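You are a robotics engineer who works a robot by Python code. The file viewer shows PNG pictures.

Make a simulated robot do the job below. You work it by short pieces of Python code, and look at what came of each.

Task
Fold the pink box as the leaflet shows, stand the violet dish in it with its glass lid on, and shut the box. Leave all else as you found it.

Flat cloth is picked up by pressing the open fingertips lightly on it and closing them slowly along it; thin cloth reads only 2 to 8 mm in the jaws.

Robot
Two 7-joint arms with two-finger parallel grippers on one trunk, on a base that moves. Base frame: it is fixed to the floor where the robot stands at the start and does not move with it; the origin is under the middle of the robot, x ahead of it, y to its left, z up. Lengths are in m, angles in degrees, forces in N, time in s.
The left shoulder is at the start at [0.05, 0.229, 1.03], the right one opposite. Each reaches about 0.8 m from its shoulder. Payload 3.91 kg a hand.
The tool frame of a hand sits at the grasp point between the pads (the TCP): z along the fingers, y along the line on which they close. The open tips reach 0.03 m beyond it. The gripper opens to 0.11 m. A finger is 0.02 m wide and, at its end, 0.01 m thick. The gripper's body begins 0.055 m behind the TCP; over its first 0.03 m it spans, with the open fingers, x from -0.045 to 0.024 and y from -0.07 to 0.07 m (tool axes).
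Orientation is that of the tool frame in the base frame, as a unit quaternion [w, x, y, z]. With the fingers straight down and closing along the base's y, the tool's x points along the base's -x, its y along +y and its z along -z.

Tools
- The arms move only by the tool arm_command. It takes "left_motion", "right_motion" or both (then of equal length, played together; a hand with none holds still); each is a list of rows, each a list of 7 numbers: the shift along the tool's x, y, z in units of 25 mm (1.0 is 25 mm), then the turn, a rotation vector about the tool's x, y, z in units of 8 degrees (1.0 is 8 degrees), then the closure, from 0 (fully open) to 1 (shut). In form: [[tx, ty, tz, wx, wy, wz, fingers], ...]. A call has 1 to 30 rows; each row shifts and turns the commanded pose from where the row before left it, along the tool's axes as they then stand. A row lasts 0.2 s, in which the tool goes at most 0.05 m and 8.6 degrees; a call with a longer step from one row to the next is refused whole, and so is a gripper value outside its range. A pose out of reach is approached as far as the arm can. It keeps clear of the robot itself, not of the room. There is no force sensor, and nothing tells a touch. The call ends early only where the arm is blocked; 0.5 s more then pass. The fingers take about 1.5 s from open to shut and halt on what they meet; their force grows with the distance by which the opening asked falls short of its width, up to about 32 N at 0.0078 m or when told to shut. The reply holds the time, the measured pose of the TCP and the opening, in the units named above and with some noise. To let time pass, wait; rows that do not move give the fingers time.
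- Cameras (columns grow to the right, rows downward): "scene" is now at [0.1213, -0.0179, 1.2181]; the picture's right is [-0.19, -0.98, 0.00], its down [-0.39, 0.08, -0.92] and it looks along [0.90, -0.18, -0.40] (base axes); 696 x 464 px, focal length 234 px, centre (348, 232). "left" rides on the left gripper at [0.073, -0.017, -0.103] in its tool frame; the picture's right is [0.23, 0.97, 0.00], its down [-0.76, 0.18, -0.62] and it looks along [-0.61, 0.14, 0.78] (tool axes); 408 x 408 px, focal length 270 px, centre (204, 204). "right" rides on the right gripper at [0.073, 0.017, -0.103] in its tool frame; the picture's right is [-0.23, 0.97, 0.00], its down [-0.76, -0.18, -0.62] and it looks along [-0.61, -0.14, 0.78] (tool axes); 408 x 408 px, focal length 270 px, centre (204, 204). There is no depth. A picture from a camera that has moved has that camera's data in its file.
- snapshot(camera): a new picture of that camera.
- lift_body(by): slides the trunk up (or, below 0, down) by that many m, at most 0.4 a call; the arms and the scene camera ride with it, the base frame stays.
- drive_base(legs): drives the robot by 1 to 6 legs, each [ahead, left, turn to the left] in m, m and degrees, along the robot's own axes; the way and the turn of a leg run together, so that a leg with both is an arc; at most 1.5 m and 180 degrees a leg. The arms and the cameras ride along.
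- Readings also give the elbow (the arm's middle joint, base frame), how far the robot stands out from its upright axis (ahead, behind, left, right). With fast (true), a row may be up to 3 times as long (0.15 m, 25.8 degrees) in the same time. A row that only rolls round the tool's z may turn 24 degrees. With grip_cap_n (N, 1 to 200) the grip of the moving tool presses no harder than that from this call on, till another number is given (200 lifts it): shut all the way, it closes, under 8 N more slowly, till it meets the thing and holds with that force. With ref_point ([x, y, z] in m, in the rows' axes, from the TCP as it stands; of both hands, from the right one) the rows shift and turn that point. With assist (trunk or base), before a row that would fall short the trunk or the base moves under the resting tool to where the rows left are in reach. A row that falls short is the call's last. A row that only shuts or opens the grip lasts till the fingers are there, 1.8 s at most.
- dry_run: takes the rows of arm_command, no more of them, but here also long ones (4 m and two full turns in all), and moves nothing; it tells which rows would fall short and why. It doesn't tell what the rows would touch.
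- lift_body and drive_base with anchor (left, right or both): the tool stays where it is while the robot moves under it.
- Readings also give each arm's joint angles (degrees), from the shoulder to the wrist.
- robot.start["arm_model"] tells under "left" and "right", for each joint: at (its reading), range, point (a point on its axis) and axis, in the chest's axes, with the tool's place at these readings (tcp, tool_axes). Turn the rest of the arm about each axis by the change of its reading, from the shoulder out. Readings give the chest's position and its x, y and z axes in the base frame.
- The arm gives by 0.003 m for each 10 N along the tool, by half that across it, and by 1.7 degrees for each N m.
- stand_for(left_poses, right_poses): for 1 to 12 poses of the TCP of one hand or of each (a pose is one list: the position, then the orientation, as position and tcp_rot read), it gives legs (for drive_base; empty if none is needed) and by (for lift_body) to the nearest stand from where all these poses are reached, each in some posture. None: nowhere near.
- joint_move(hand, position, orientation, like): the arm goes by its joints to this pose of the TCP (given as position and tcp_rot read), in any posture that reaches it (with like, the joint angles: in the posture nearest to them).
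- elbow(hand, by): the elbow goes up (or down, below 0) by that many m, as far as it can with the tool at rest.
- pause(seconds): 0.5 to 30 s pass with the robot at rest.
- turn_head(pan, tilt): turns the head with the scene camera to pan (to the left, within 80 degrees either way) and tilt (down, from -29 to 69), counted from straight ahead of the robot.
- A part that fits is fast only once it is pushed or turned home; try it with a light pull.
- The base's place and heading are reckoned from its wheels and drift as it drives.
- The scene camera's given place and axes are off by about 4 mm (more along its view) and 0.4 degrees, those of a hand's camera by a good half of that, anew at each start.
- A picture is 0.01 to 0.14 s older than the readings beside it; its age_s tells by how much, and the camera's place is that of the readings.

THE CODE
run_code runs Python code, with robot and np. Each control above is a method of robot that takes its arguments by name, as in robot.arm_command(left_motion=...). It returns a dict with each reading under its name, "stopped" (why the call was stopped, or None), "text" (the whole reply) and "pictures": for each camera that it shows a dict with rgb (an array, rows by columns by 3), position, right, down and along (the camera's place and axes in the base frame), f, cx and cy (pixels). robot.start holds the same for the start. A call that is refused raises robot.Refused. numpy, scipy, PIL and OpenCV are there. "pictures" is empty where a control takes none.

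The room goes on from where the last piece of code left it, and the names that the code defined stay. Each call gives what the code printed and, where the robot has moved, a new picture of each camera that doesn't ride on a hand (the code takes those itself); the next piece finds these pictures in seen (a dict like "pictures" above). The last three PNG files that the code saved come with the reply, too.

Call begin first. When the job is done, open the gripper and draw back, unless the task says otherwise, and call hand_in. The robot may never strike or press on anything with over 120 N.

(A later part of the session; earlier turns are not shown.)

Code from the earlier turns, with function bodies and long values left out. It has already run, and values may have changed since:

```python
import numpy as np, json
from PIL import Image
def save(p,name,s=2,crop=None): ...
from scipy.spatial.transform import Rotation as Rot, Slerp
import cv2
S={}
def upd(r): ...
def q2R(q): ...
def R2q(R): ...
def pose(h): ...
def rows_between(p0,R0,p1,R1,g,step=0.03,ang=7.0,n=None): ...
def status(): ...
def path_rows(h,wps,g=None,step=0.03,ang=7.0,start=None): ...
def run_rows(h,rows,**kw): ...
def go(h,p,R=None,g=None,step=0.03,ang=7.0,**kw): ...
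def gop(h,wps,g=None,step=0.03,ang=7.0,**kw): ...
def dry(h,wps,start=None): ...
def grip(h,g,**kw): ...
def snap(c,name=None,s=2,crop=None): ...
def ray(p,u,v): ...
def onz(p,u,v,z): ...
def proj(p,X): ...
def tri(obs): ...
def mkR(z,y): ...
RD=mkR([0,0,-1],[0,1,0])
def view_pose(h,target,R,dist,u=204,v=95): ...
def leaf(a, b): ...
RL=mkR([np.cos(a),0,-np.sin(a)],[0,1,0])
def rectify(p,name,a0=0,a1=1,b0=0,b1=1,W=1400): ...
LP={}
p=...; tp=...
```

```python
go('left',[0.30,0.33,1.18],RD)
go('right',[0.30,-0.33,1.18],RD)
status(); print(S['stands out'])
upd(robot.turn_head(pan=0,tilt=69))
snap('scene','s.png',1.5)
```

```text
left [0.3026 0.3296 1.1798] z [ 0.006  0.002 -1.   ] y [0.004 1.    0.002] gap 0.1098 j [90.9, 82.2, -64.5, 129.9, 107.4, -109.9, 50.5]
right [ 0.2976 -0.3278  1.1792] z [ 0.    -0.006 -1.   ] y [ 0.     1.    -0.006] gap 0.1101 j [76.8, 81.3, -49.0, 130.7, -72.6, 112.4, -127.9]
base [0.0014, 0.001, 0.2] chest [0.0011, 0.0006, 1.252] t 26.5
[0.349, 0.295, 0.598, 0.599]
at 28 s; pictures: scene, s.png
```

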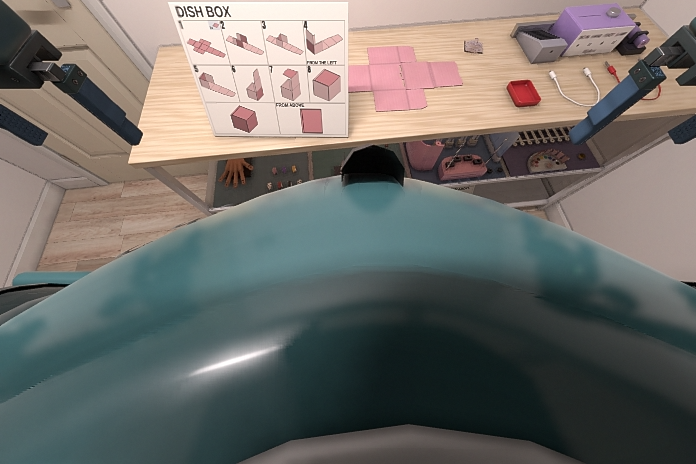

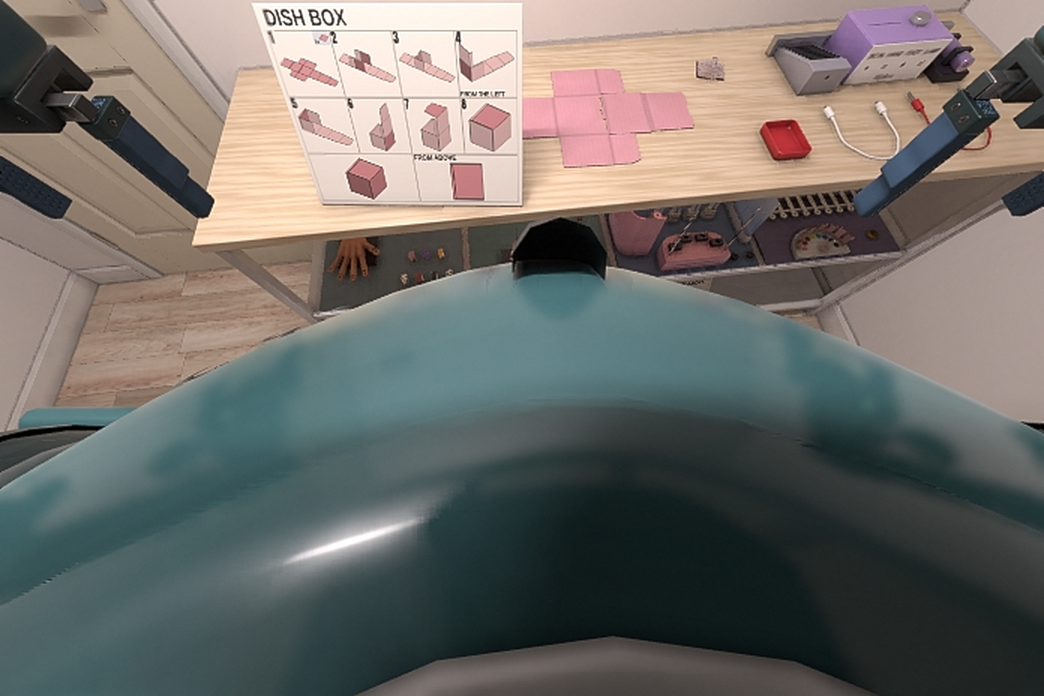

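```python
upd(robot.turn_head(pan=0,tilt=35))
print(dry('left',[([0.2,0.42,1.15],RD)]),dry('right',[([0.2,-0.42,1.15],RD)]))
go('left',[0.2,0.42,1.15],RD)
go('right',[0.2,-0.42,1.15],RD)
status(); print(S['stands out'])
```

```text
every row is in reach every row is in reach
left [0.1986 0.422  1.1483] z [-0.002  0.004 -1.   ] y [0.004 1.    0.004] gap 0.1098 j [85.1, 118.4, -64.5, 137.4, 107.4, -102.6, 21.2]
right [ 0.2015 -0.4192  1.1493] z [ 0.004  0.002 -1.   ] y [-0.002  1.     0.002] gap 0.1101 j [77.5, 119.6, -59.3, 137.3, -71.1, 98.5, -159.2]
base [0.0014, 0.001, 0.2] chest [-0.0005, 0.0008, 1.2483] t 32.1
[0.295, 0.295, 0.575, 0.573]
at 32 s; pictures: scene
```

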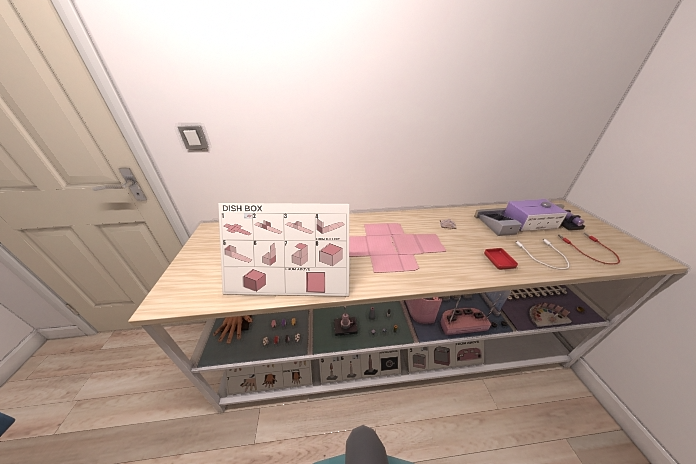

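```python
P3=snap('scene')
A=onz(P3,129.5,321,0.797);B=onz(P3,689,268.5,0.797)
print(A,B,onz(P3,221,412,0),onz(P3,568,366,0))
e=(A-B);e[2]=0;e/=np.linalg.norm(e);nrm=np.array([e[1],-e[0],0]);print(nrm,np.degrees(np.arctan2(nrm[1],nrm[0])))
for X in [onz(P3,221,412,0),onz(P3,568,366,0)]: print((X-A)@nrm)
c=np.array([0.9,-0.2,0.797]); foot=c-nrm*((c-A)@nrm); tgt=foot-nrm*0.34; print(foot,tgt)
```

```text
[0.53731375 0.65453177 0.797     ] [ 0.76000798 -1.28947494  0.797     ] [0.55833231 0.63919234 0.        ] [ 0.77904419 -1.27897775  0.        ]
[0.99350254 0.11380994 0.        ] 6.534988792939287
0.019136218550654817
0.020107208564521972
[ 0.63863382 -0.22994061  0.797     ] [ 0.30084295 -0.26863599  0.797     ]
at 32 s; pictures: none, as the robot has not moved
```

```python
r=upd(robot.drive_base(legs=[[0.1,-0.27,0],[0,0,6.3],[0.195,-0.02,0]]))
print(r['stopped']);status()
upd(robot.turn_head(pan=0,tilt=42))
P4=snap('scene','s.png',2)
```

```text
None
left [0.4475 0.1839 1.1496] z [-0.002  0.002 -1.   ] y [-0.094  0.996  0.002] gap 0.1098 j [85.1, 118.4, -64.5, 137.5, 107.4, -102.6, 21.2]
right [ 0.5313 -0.6542  1.1496] z [-0.002 -0.002 -1.   ] y [-0.098  0.995 -0.002] gap 0.1101 j [77.4, 119.5, -59.3, 137.3, -71.2, 98.5, -159.2]
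base [0.2937, -0.2557, 5.6] chest [0.2916, -0.2541, 1.2492] t 36.9
at 38 s; pictures: scene, s.png
```

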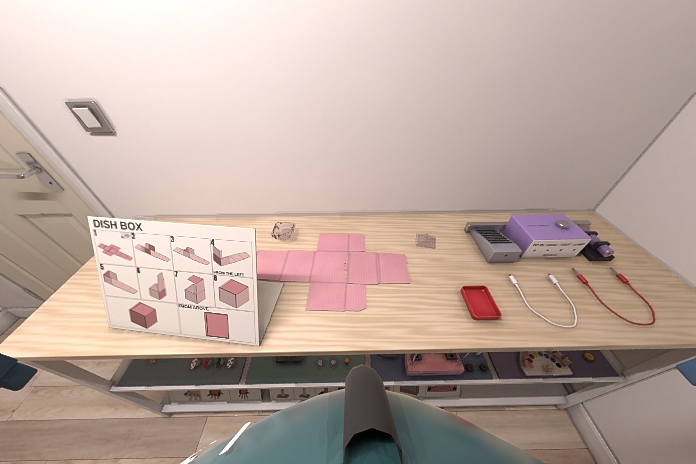

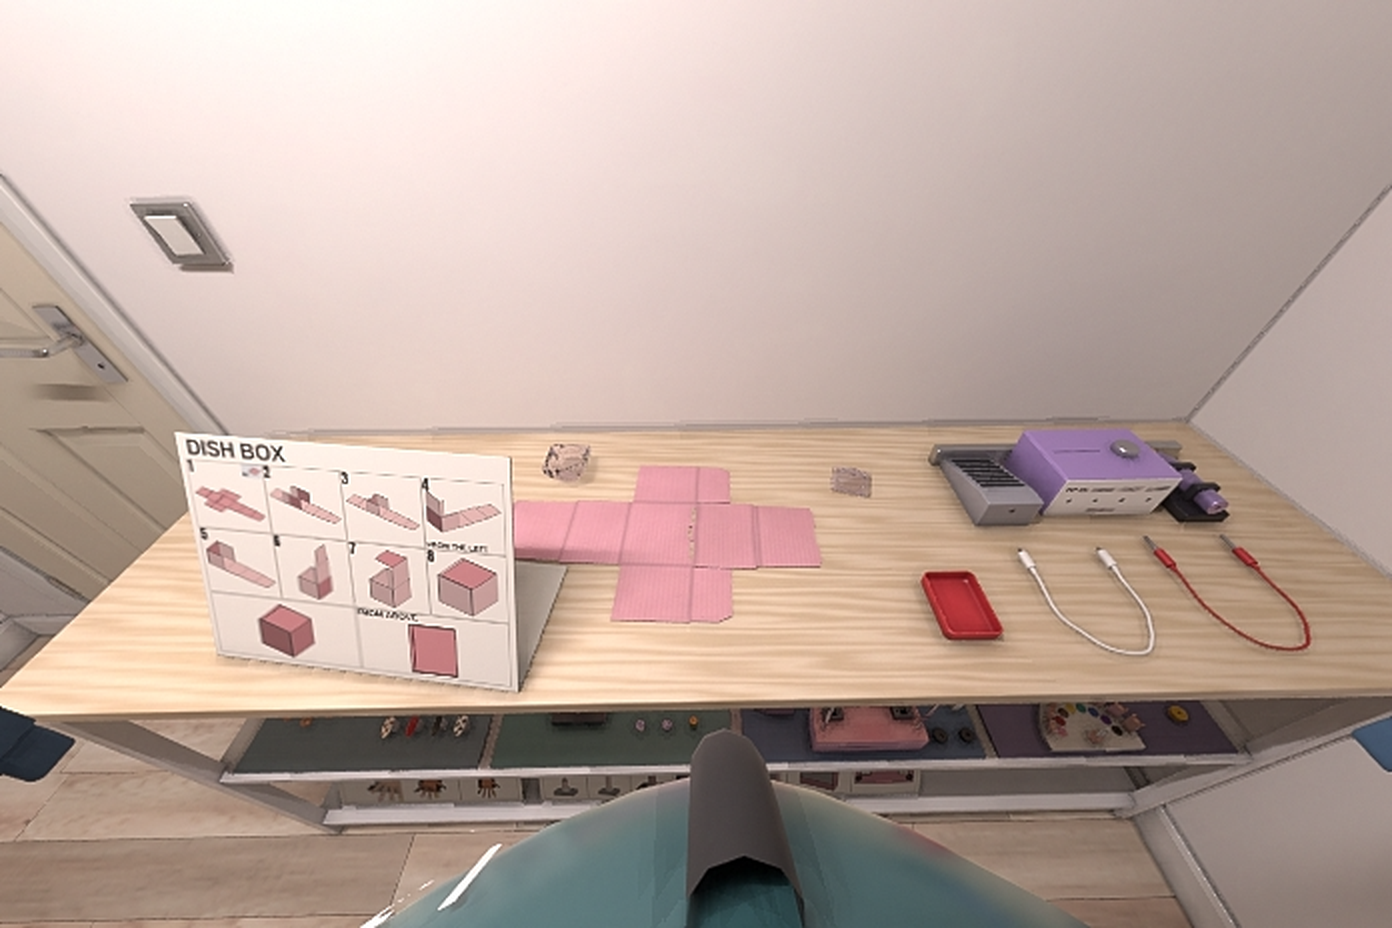

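```python
ZT=0.797
def ortho(p,name,x0,x1,y0,y1,z=None,ppm=2000,grid=0.05,ret=False):
    if z is None: z=ZT
    W=int((y1-y0)*ppm);H=int((x1-x0)*ppm)
    ys=y1-(np.arange(W)+.5)/ppm; xs=x1-(np.arange(H)+.5)/ppm
    X,Y=np.meshgrid(xs,ys,indexing='ij')
    D=np.stack([X,Y,np.full_like(X,z)],-1)-p['position']
    zz=D@p['along']; zz=np.where(zz<1e-3,1e-3,zz)
    u=p['cx']+p['f']*(D@p['right'])/zz-0.5; v=p['cy']+p['f']*(D@p['down'])/zz-0.5
    im=cv2.remap(p['rgb'].astype(np.uint8),u.astype(np.float32),v.astype(np.float32),cv2.INTER_CUBIC)
    if grid:
        for x in np.arange(np.ceil(x0/grid)*grid,x1,grid):
            r=int((x1-x)*ppm); cv2.line(im,(0,r),(12,r),(0,0,255),1); cv2.putText(im,'%.2f'%x,(14,r+4),0,0.45,(0,0,255),1)
            for y in np.arange(np.ceil(y0/grid)*grid,y1,grid):
                c=int((y1-y)*ppm); cv2.drawMarker(im,(c,r),(0,0,255),cv2.MARKER_CROSS,7,1)
        for y in np.arange(np.ceil(y0/grid)*grid,y1,grid):
            c=int((y1-y)*ppm); cv2.putText(im,'%.2f'%y,(c-18,14),0,0.45,(0,0,255),1)
    if name: Image.fromarray(im).save(name)
    if ret: return im
ortho(P4,'o.png',0.55,1.25,-0.7,0.3,ppm=1400)
def Rtilt(pitch,yaw=0,roll=0):
    # fingers down, tipped forward by pitch, then yawed about world z; roll about tool z
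    return Rot.from_euler('z',yaw,degrees=True).as_matrix()@Rot.from_euler('y',-pitch,degrees=True).as_matrix()@RD@Rot.from_euler('z',roll,degrees=True).as_matrix()
R=Rtilt(10,6)
tp=view_pose('right',[0.9,-0.24,ZT],R,0.36,204,110);print(tp)
print(dry('right',[(tp,R)]))
```

```text
[ 0.81578356 -0.23886425  1.02256982]
every row is in reach
at 38 s; pictures: scene, o.png
```

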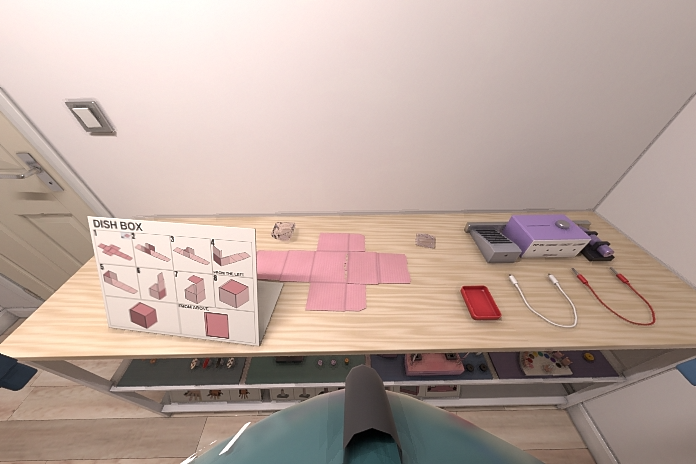

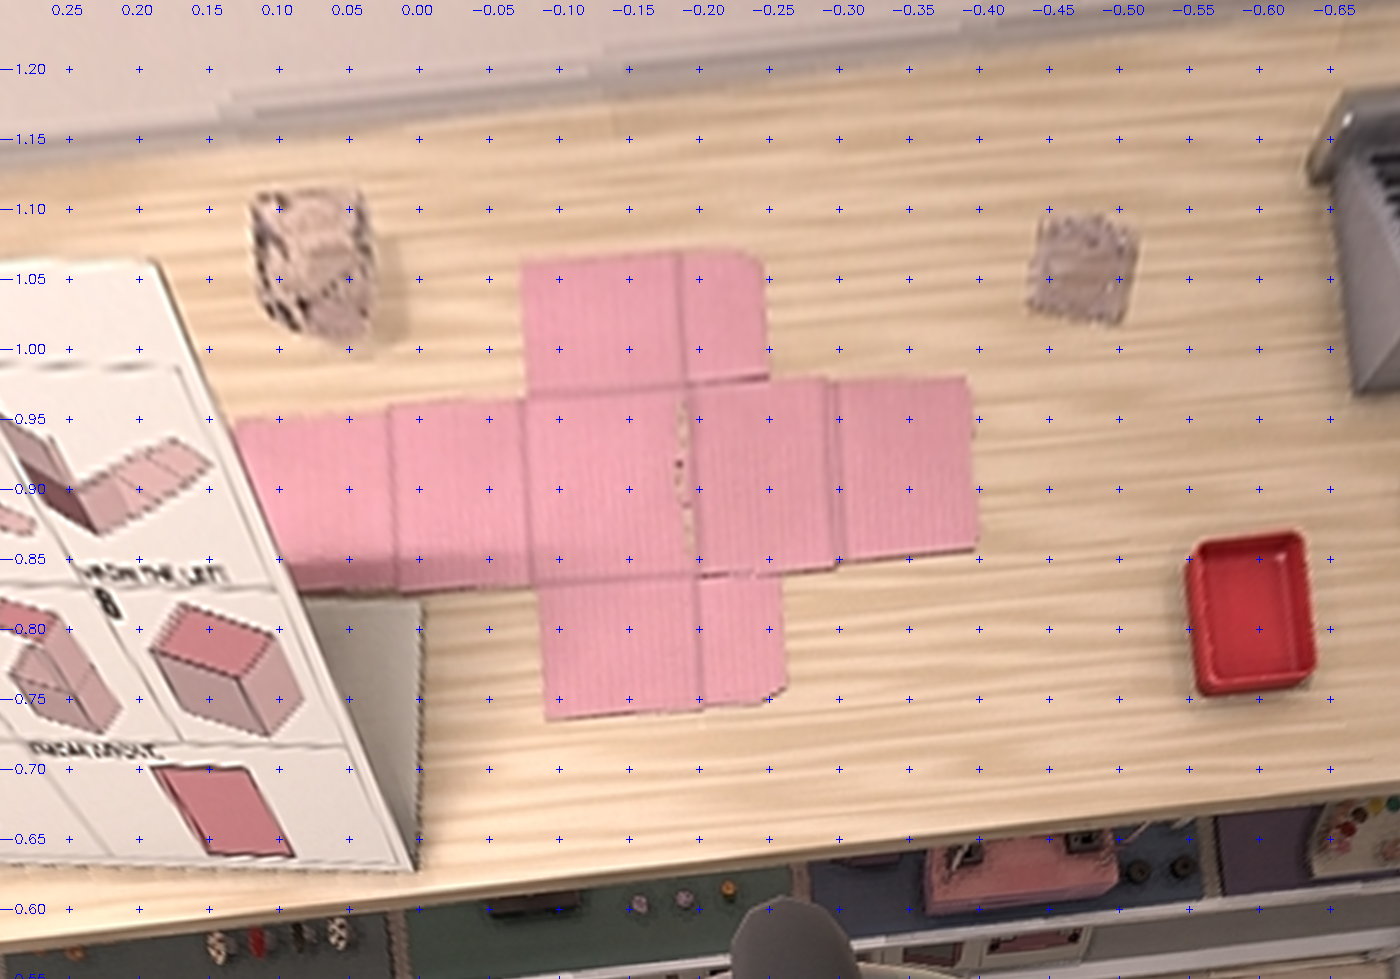

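```python
go('right',tp,R)
H1=snap('right','r.png',2)
ortho(H1,'o.png',0.7,1.1,-0.45,0.0,ppm=2800)
status()
```

```text
left [0.4475 0.1837 1.1498] z [-0.002  0.002 -1.   ] y [-0.094  0.996  0.002] gap 0.1098 j [85.1, 118.5, -64.8, 137.6, 107.1, -102.3, 21.2]
right [ 0.816  -0.2365  1.0265] z [ 0.175  0.017 -0.984] y [-0.106  0.994 -0.001] gap 0.1101 j [74.8, 15.4, -75.3, 82.8, -115.2, 93.7, -117.2]
base [0.2942, -0.2558, 5.6] chest [0.2919, -0.2554, 1.2503] t 42.2
at 42 s; pictures: scene, r.png, o.png
```

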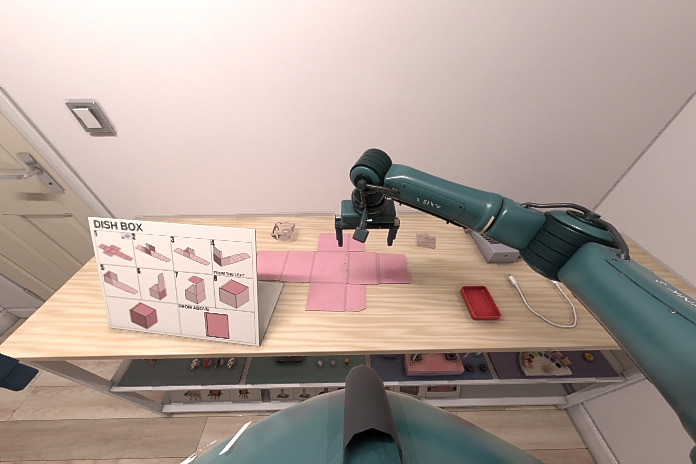

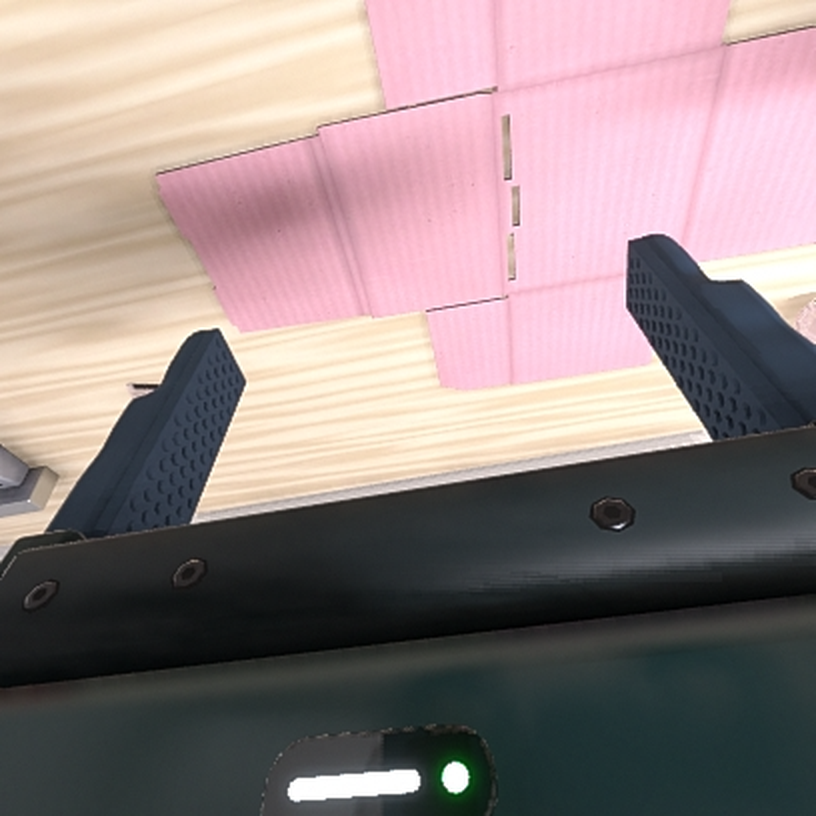

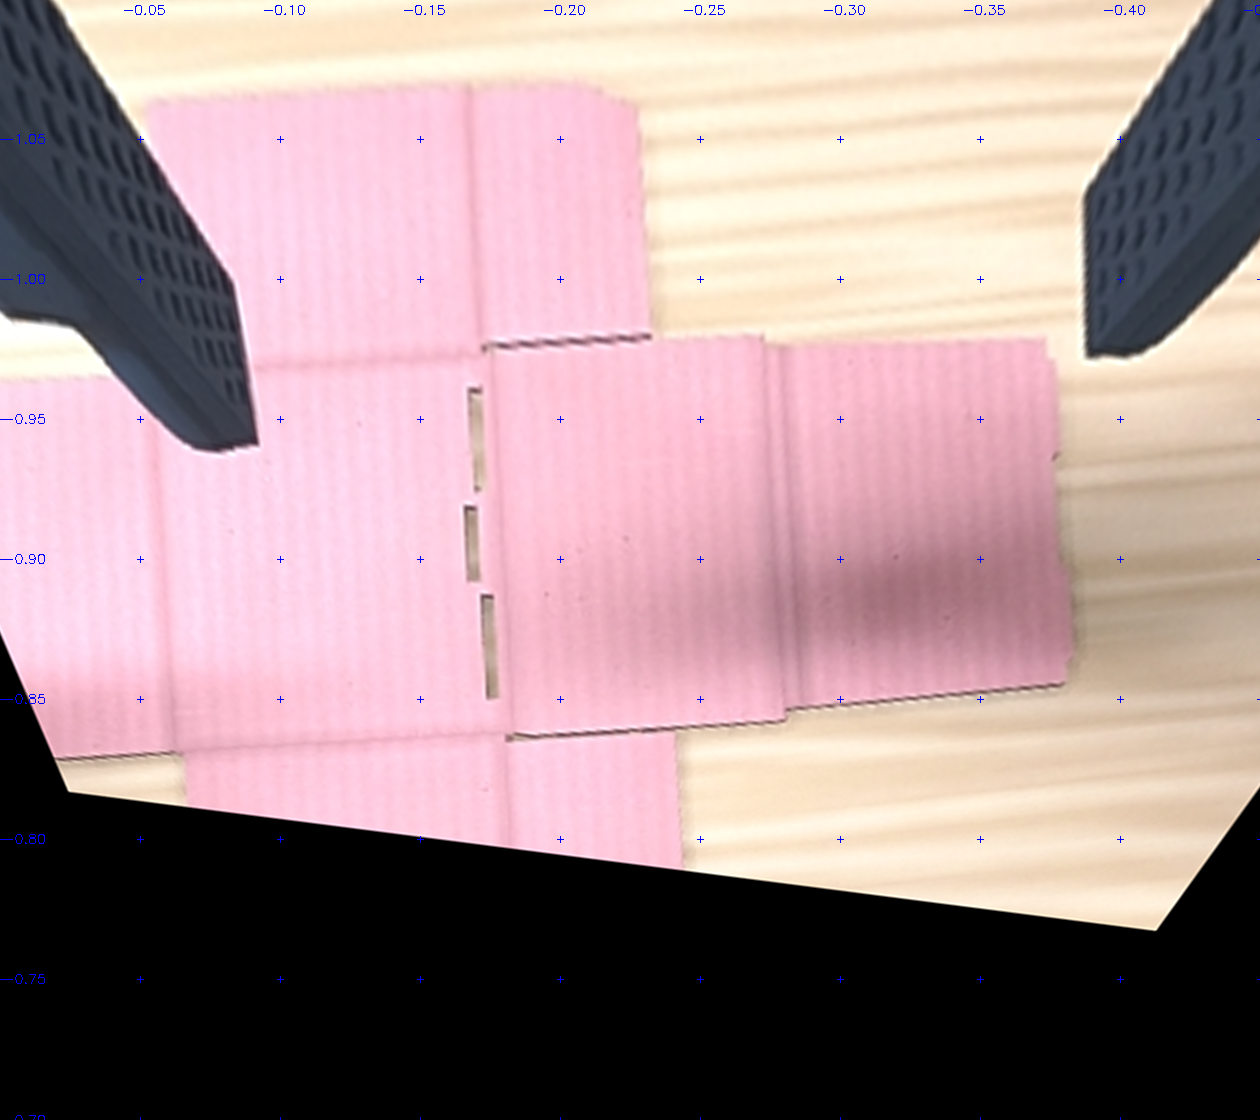

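```python
print(H1['age_s'],H1['position'])
upd(robot.pause(seconds=0.6))
H1=snap('right')
print(H1['age_s'],H1['position'])
ortho(H1,'o.png',0.7,1.1,-0.45,0.0,ppm=2800)
P4=snap('scene')
ortho(P4,'o2.png',0.7,1.1,-0.45,0.0,ppm=2800)
status()
```

```text
0.023 [ 0.7259 -0.229   1.1146]
0.021 [ 0.7258 -0.229   1.1144]
left [0.4476 0.184  1.1497] z [-0.002  0.002 -1.   ] y [-0.094  0.996  0.002] gap 0.1098 j [85.1, 118.5, -64.8, 137.6, 107.1, -102.3, 21.2]
right [ 0.8159 -0.2364  1.0264] z [ 0.174  0.019 -0.984] y [-0.106  0.994  0.001] gap 0.1101 j [74.7, 15.5, -75.3, 82.9, -115.2, 93.6, -117.2]
base [0.2942, -0.2557, 5.6] chest [0.292, -0.2551, 1.2503] t 42.8
at 43 s; pictures: scene, o.png, o2.png
```

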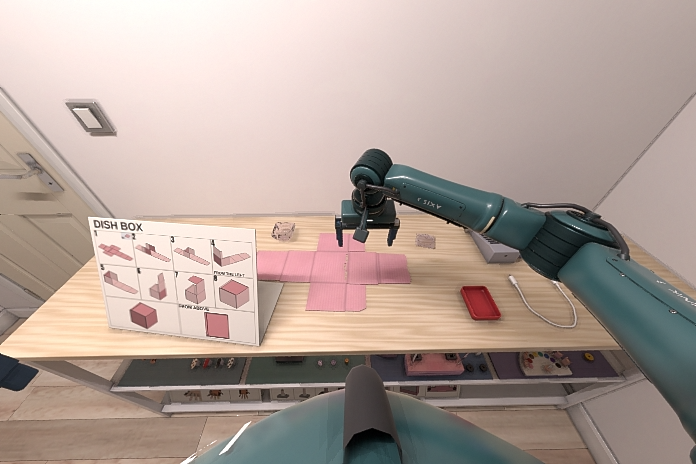

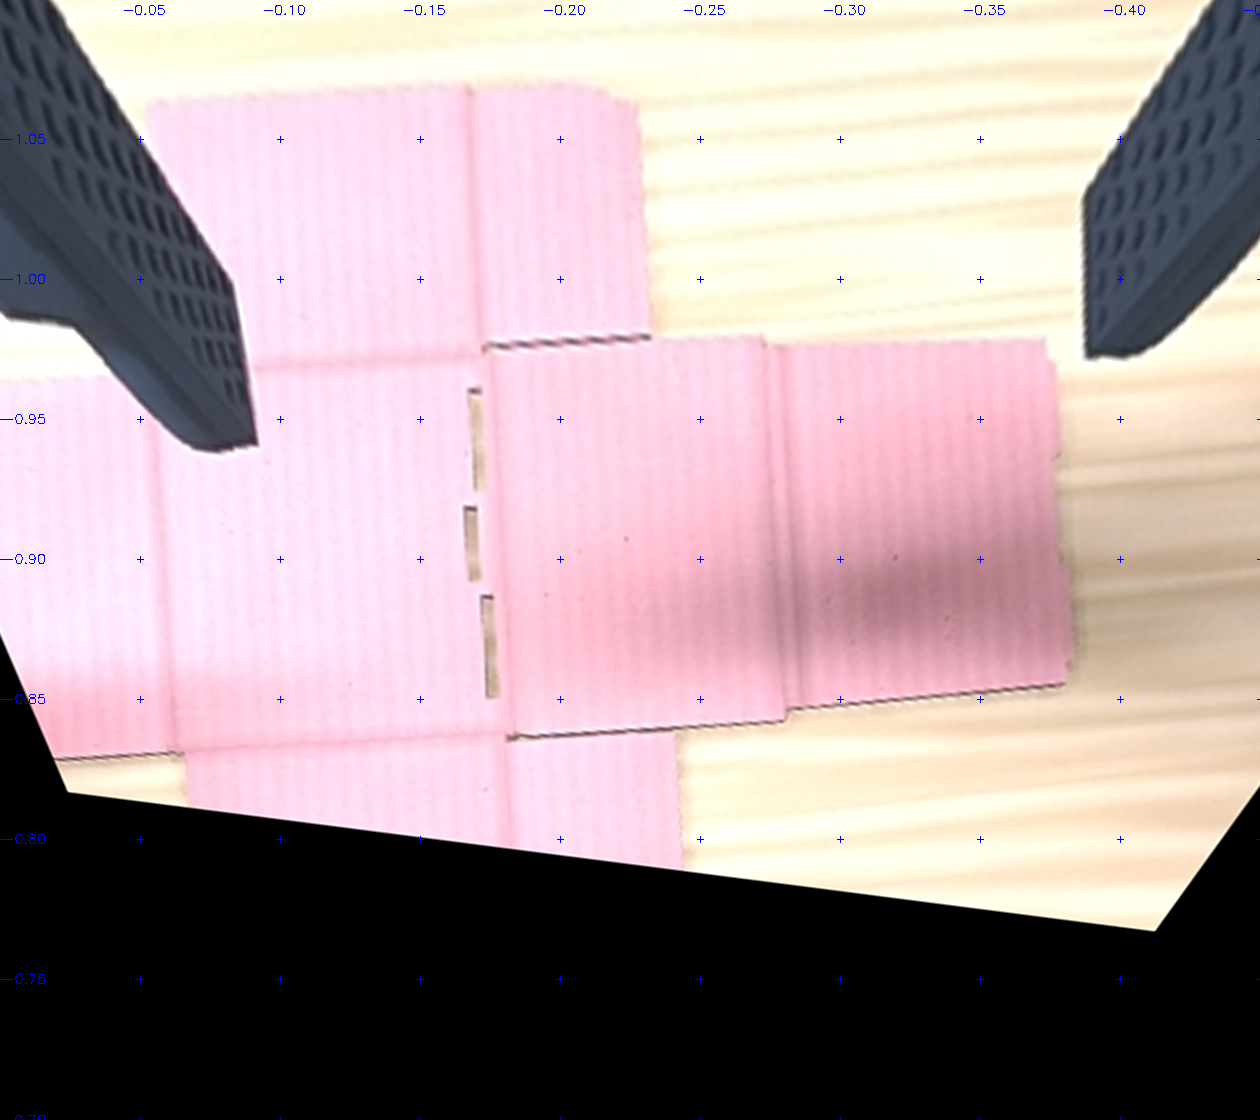

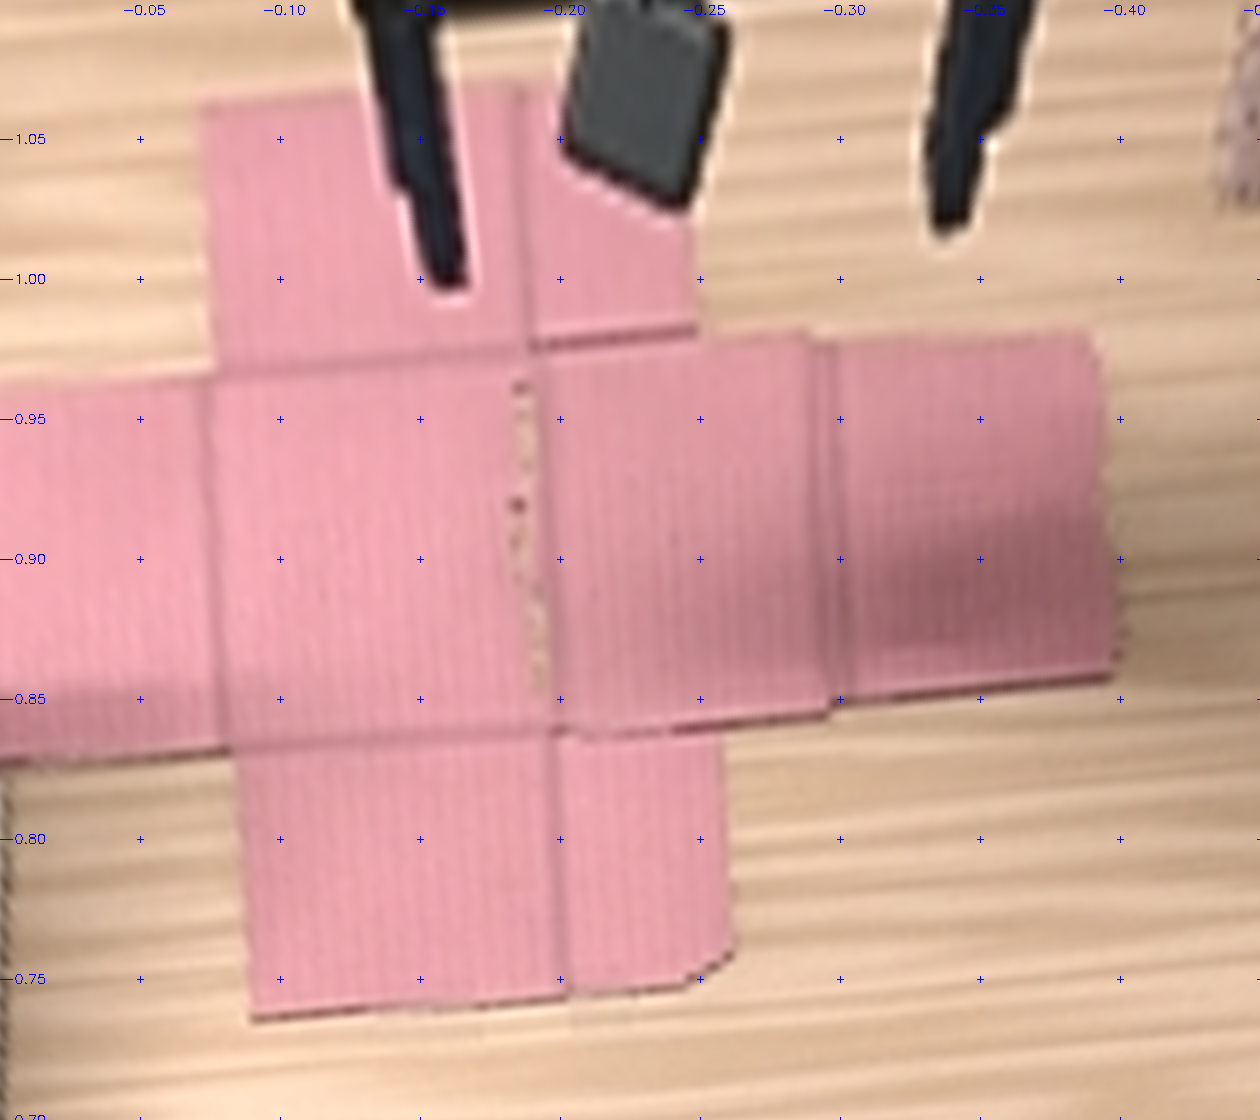

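```python
import time
p,R=pose('right')
def mark(p,pts,name,s=4,crop=None,lines=()):
    im=Image.fromarray(p['rgb'].astype(np.uint8))
    if crop is None: crop=(0,0,im.width,im.height)
    im=im.crop(crop); im=np.array(im.resize((int(im.width*s),int(im.height*s)),Image.BICUBIC))
    f=lambda X:tuple(int(round(v)) for v in (proj(p,X)-np.array(crop[:2]))*s)
    for X in pts: cv2.drawMarker(im,f(X),(255,0,0),cv2.MARKER_CROSS,9,1)
    for a,b in lines: cv2.line(im,f(a),f(b),(0,160,0),1,cv2.LINE_AA)
    Image.fromarray(im).save(name)
def tips(h):
    p,R=pose(h);g=S[h+'_finger_gap']/2
    return [p+R@np.array([sx*0.01,sy*g,0.03]) for sx in(-1,1) for sy in(-1,1)]
mark(P4,tips('right'),'m.png',10,(310,190,430,270))
mark(H1,tips('right'),'m2.png',3,(0,50,408,300))
```

```text
at 43 s; pictures: m.png, m2.png
```

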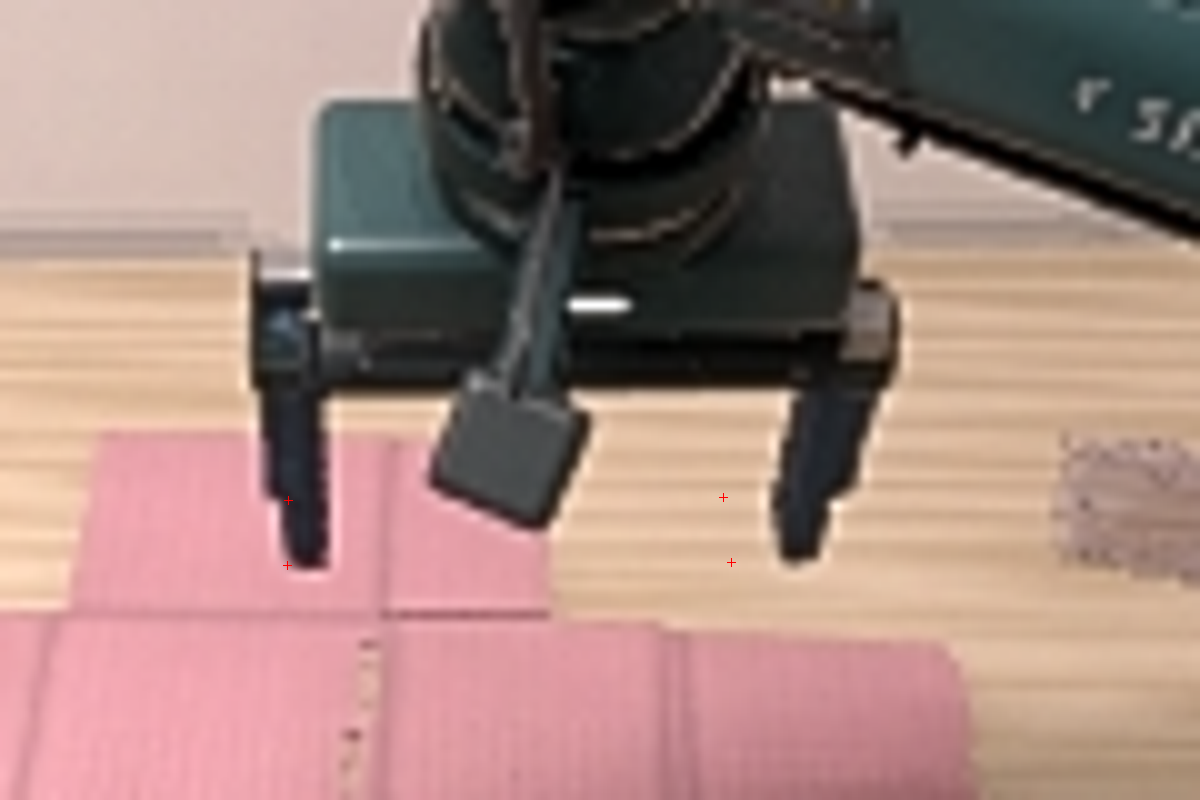

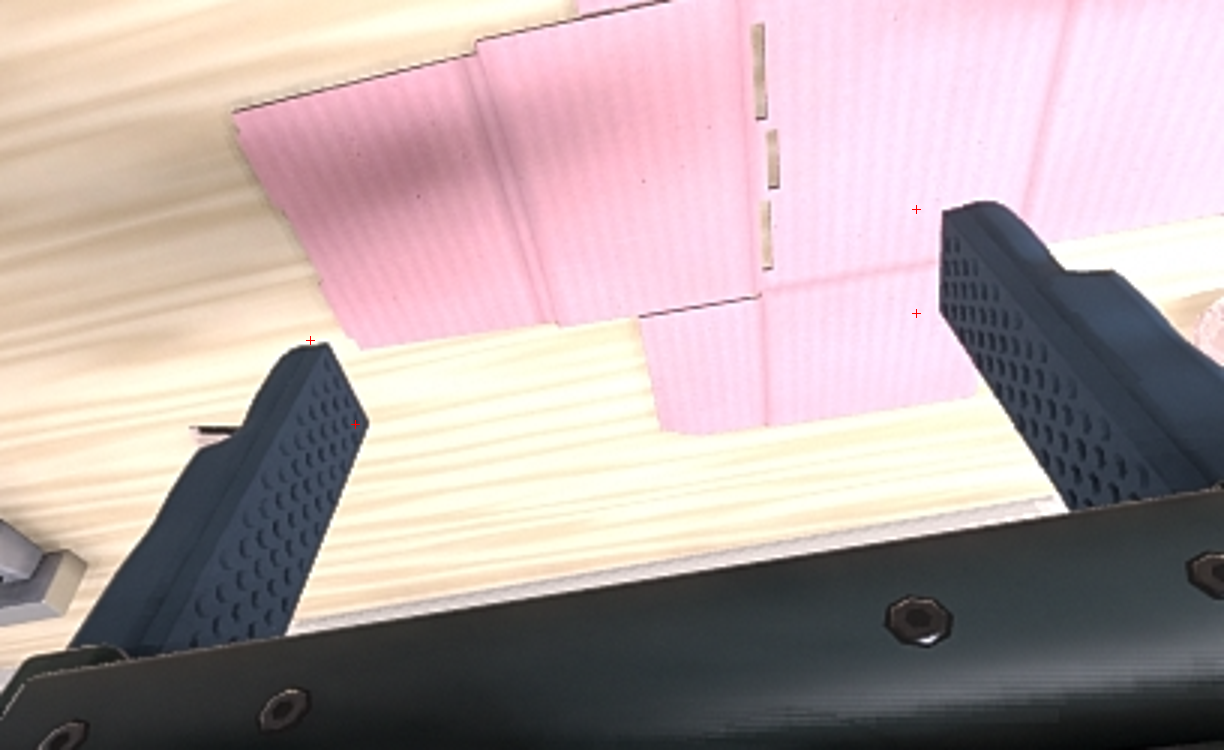

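```python
VIEWS=[]
def addview(c):
    p=snap(c); d=dict(p); d['cam']=c
    if c!='scene': d['tips']=tips(c)
    d['S']=dict(S); VIEWS.append(d); return d
addview('right');addview('scene')
plan=[(Rtilt(0,50),[0.88,-0.18,ZT],0.30),(Rtilt(-10,90),[0.87,-0.2,ZT],0.26),(Rtilt(25,85),[0.86,-0.15,ZT],0.33),(Rtilt(-12,6),[0.82,-0.2,ZT],0.30),(Rtilt(-5,-45),[0.86,-0.25,ZT],0.28)]
for R,t,d in plan:
    tp=view_pose('right',t,R,d,204,100)
    txt=dry('right',[(tp,R)]);print(np.round(tp,3),txt[:300])
    if txt.startswith('every'):
        go('right',tp,R); upd(robot.pause(seconds=0.5)); addview('right'); addview('scene')
        print(S['right_joint angles'])
def sheet(ps,name,s=1.0,cols=3):
    ims=[cv2.resize(p['rgb'].astype(np.uint8),None,fx=s,fy=s,interpolation=cv2.INTER_CUBIC) for p in ps]
    while len(ims)%cols: ims.append(np.zeros_like(ims[0]))
    Image.fromarray(np.vstack([np.hstack(ims[i:i+cols]) for i in range(0,len(ims),cols)])).save(name)
sheet([v for v in VIEWS if v['cam']=='right'],'sheet.png',1.1)
```

```text
[ 0.868 -0.189  0.98 ] right hand would fall short: row 6 (row 6: joint 7 at its end (1 is at the shoulder); short by 0.008 m and 4.0 degrees; another posture of the arm reaches the last pose; with assist the robot looks for a place from which the rows are in reach)
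[ 0.869 -0.178  0.94 ] right hand would fall short: row 7, 8, 9, 10, 11 (row 7: joint 7 at its end (1 is at the shoulder); short by 0.01 m and 7.0 degrees; the last pose is in reach with the trunk moved by -0.05 m; with assist the robot looks for a place from which the rows are in reach)
[ 0.845 -0.26   0.979] right hand would fall short: row 7, 8, 9, 10 (row 7: joint 7 at its end (1 is at the shoulder); short by 0.003 m and 5.0 degrees; another posture of the arm reaches the last pose; with assist the robot looks for a place from which the rows are in reach)
[ 0.843 -0.194  0.979] every row is in reach
[76.6, -9.1, -74.8, 29.8, -104.1, 96.2, -142.7]
[ 0.865 -0.252  0.961] every row is in reach
[71.4, 7.4, -71.1, 51.7, -109.3, 90.7, -88.3]
at 47 s; pictures: scene, sheet.png
```

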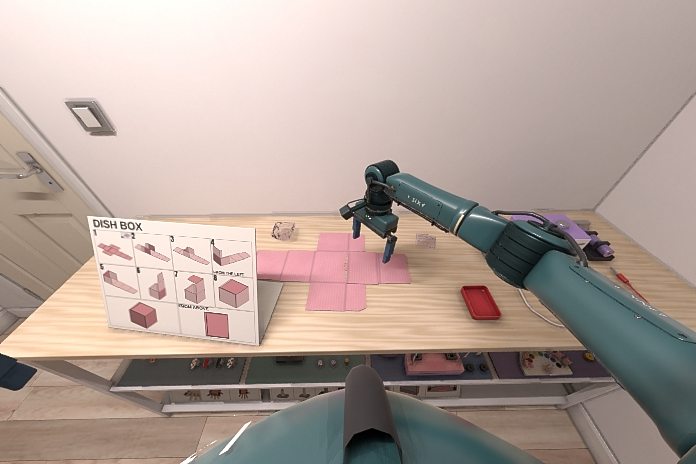

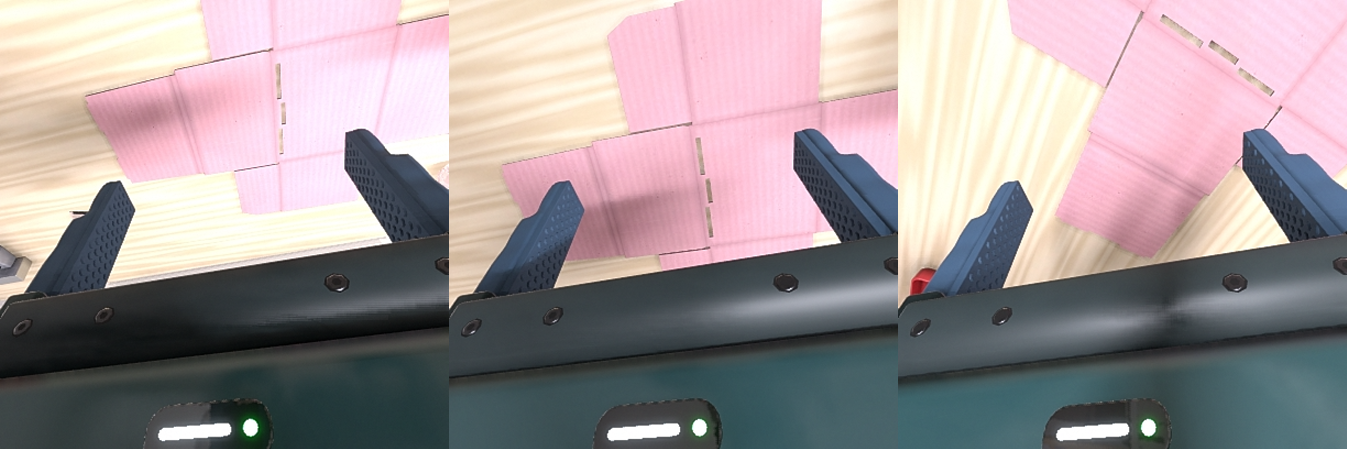

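```python
plan=[(Rtilt(-5,-90),[0.87,-0.2,ZT],0.27),(Rtilt(-15,-135),[0.86,-0.17,ZT],0.33),(Rtilt(-20,-180),[0.87,-0.2,ZT],0.25),(Rtilt(-10,-225),[0.86,-0.2,ZT],0.31),(Rtilt(25,-265),[0.88,-0.17,ZT],0.33),(Rtilt(45,-275),[0.88,-0.2,ZT],0.25)]
for R,t,d in plan:
    tp=view_pose('right',t,R,d,204,100)
    txt=dry('right',[(tp,R)]);print(np.round(tp,3),txt[:300])
    if txt.startswith('every'):
        go('right',tp,R); upd(robot.pause(seconds=0.5)); addview('right'); addview('scene')
        print(S['right_joint angles'])
sheet([v for v in VIEWS if v['cam']=='right'][3:],'sheet.png',1.1)
```

```text
[ 0.871 -0.207  0.951] every row is in reach
[70.5, 0.7, -69.8, 46.7, -114.2, 86.5, -41.9]
[ 0.841 -0.196  1.008] every row is in reach
[66.0, 9.1, -63.7, 74.3, -124.0, 88.8, 16.2]
[ 0.824 -0.2    0.924] every row is in reach
[55.9, 5.8, -67.3, 75.5, -146.0, 88.4, 64.9]
[ 0.846 -0.192  0.99 ] every row is in reach
[67.9, -3.7, -63.7, 56.3, -133.9, 100.7, 100.9]
[ 0.884 -0.281  0.979] every row is in reach
[57.0, 12.2, -39.0, 59.7, -118.2, 91.2, 119.3]
[ 0.872 -0.296  0.893] every row is in reach
[40.3, 15.8, -29.2, 61.3, -109.3, 73.6, 112.0]
at 61 s; pictures: scene, sheet.png
```

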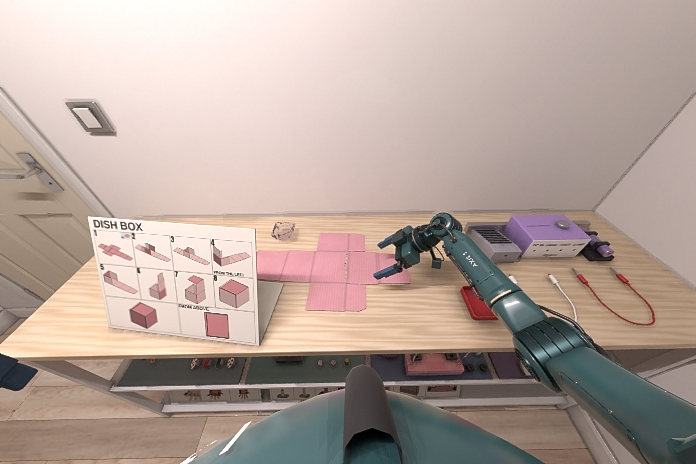

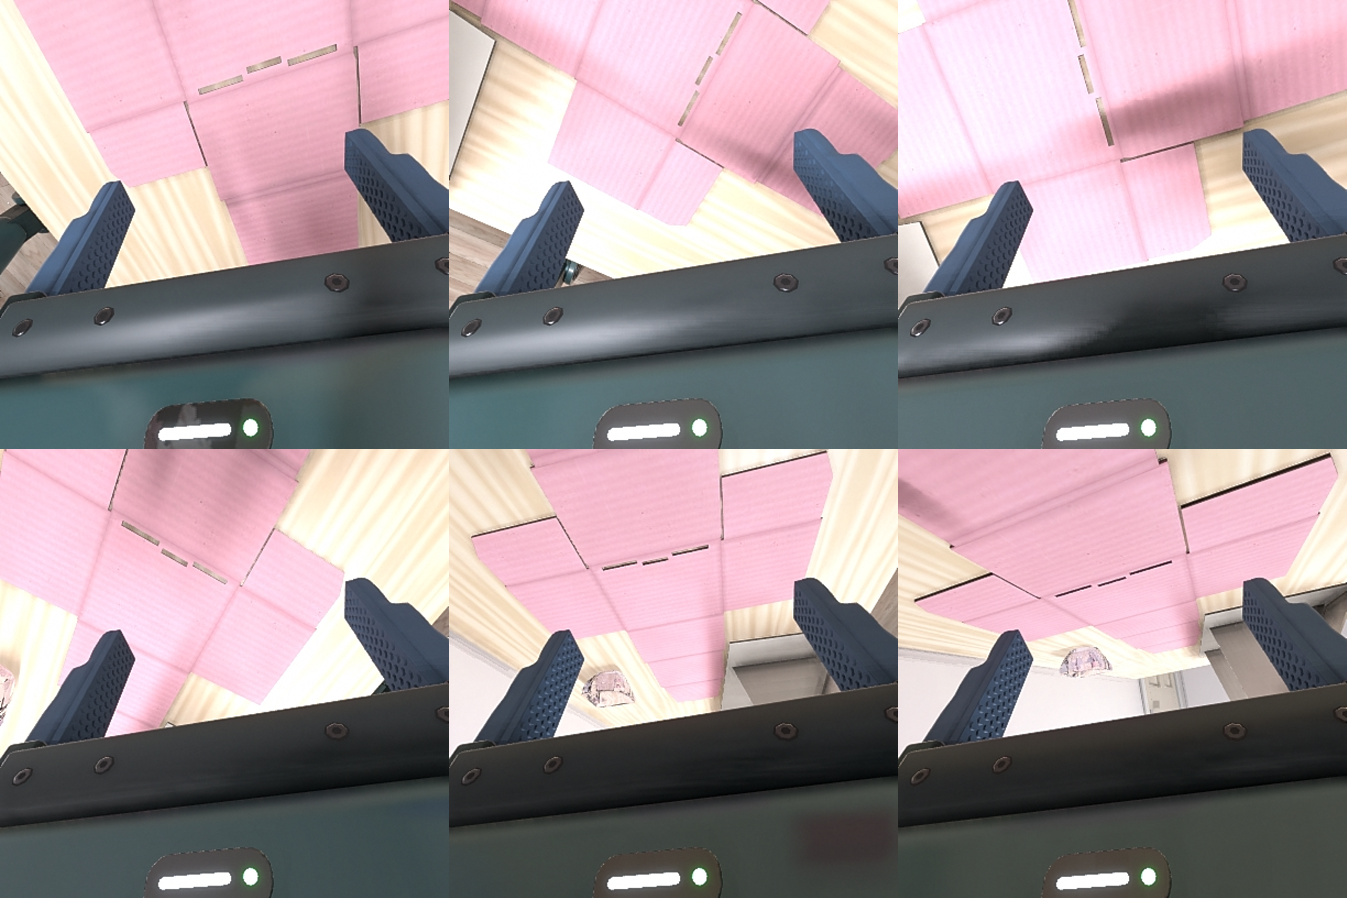

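```python
RV=[v for v in VIEWS if v['cam']=='right']
save(RV[-1],'a.png',4,(0,0,408,240))
save(RV[-2],'b.png',4,(0,0,408,260))
print(S['right_elbow'])
```

```text
[0.5746, -0.5327, 1.0331]
at 61 s; pictures: a.png, b.png
```

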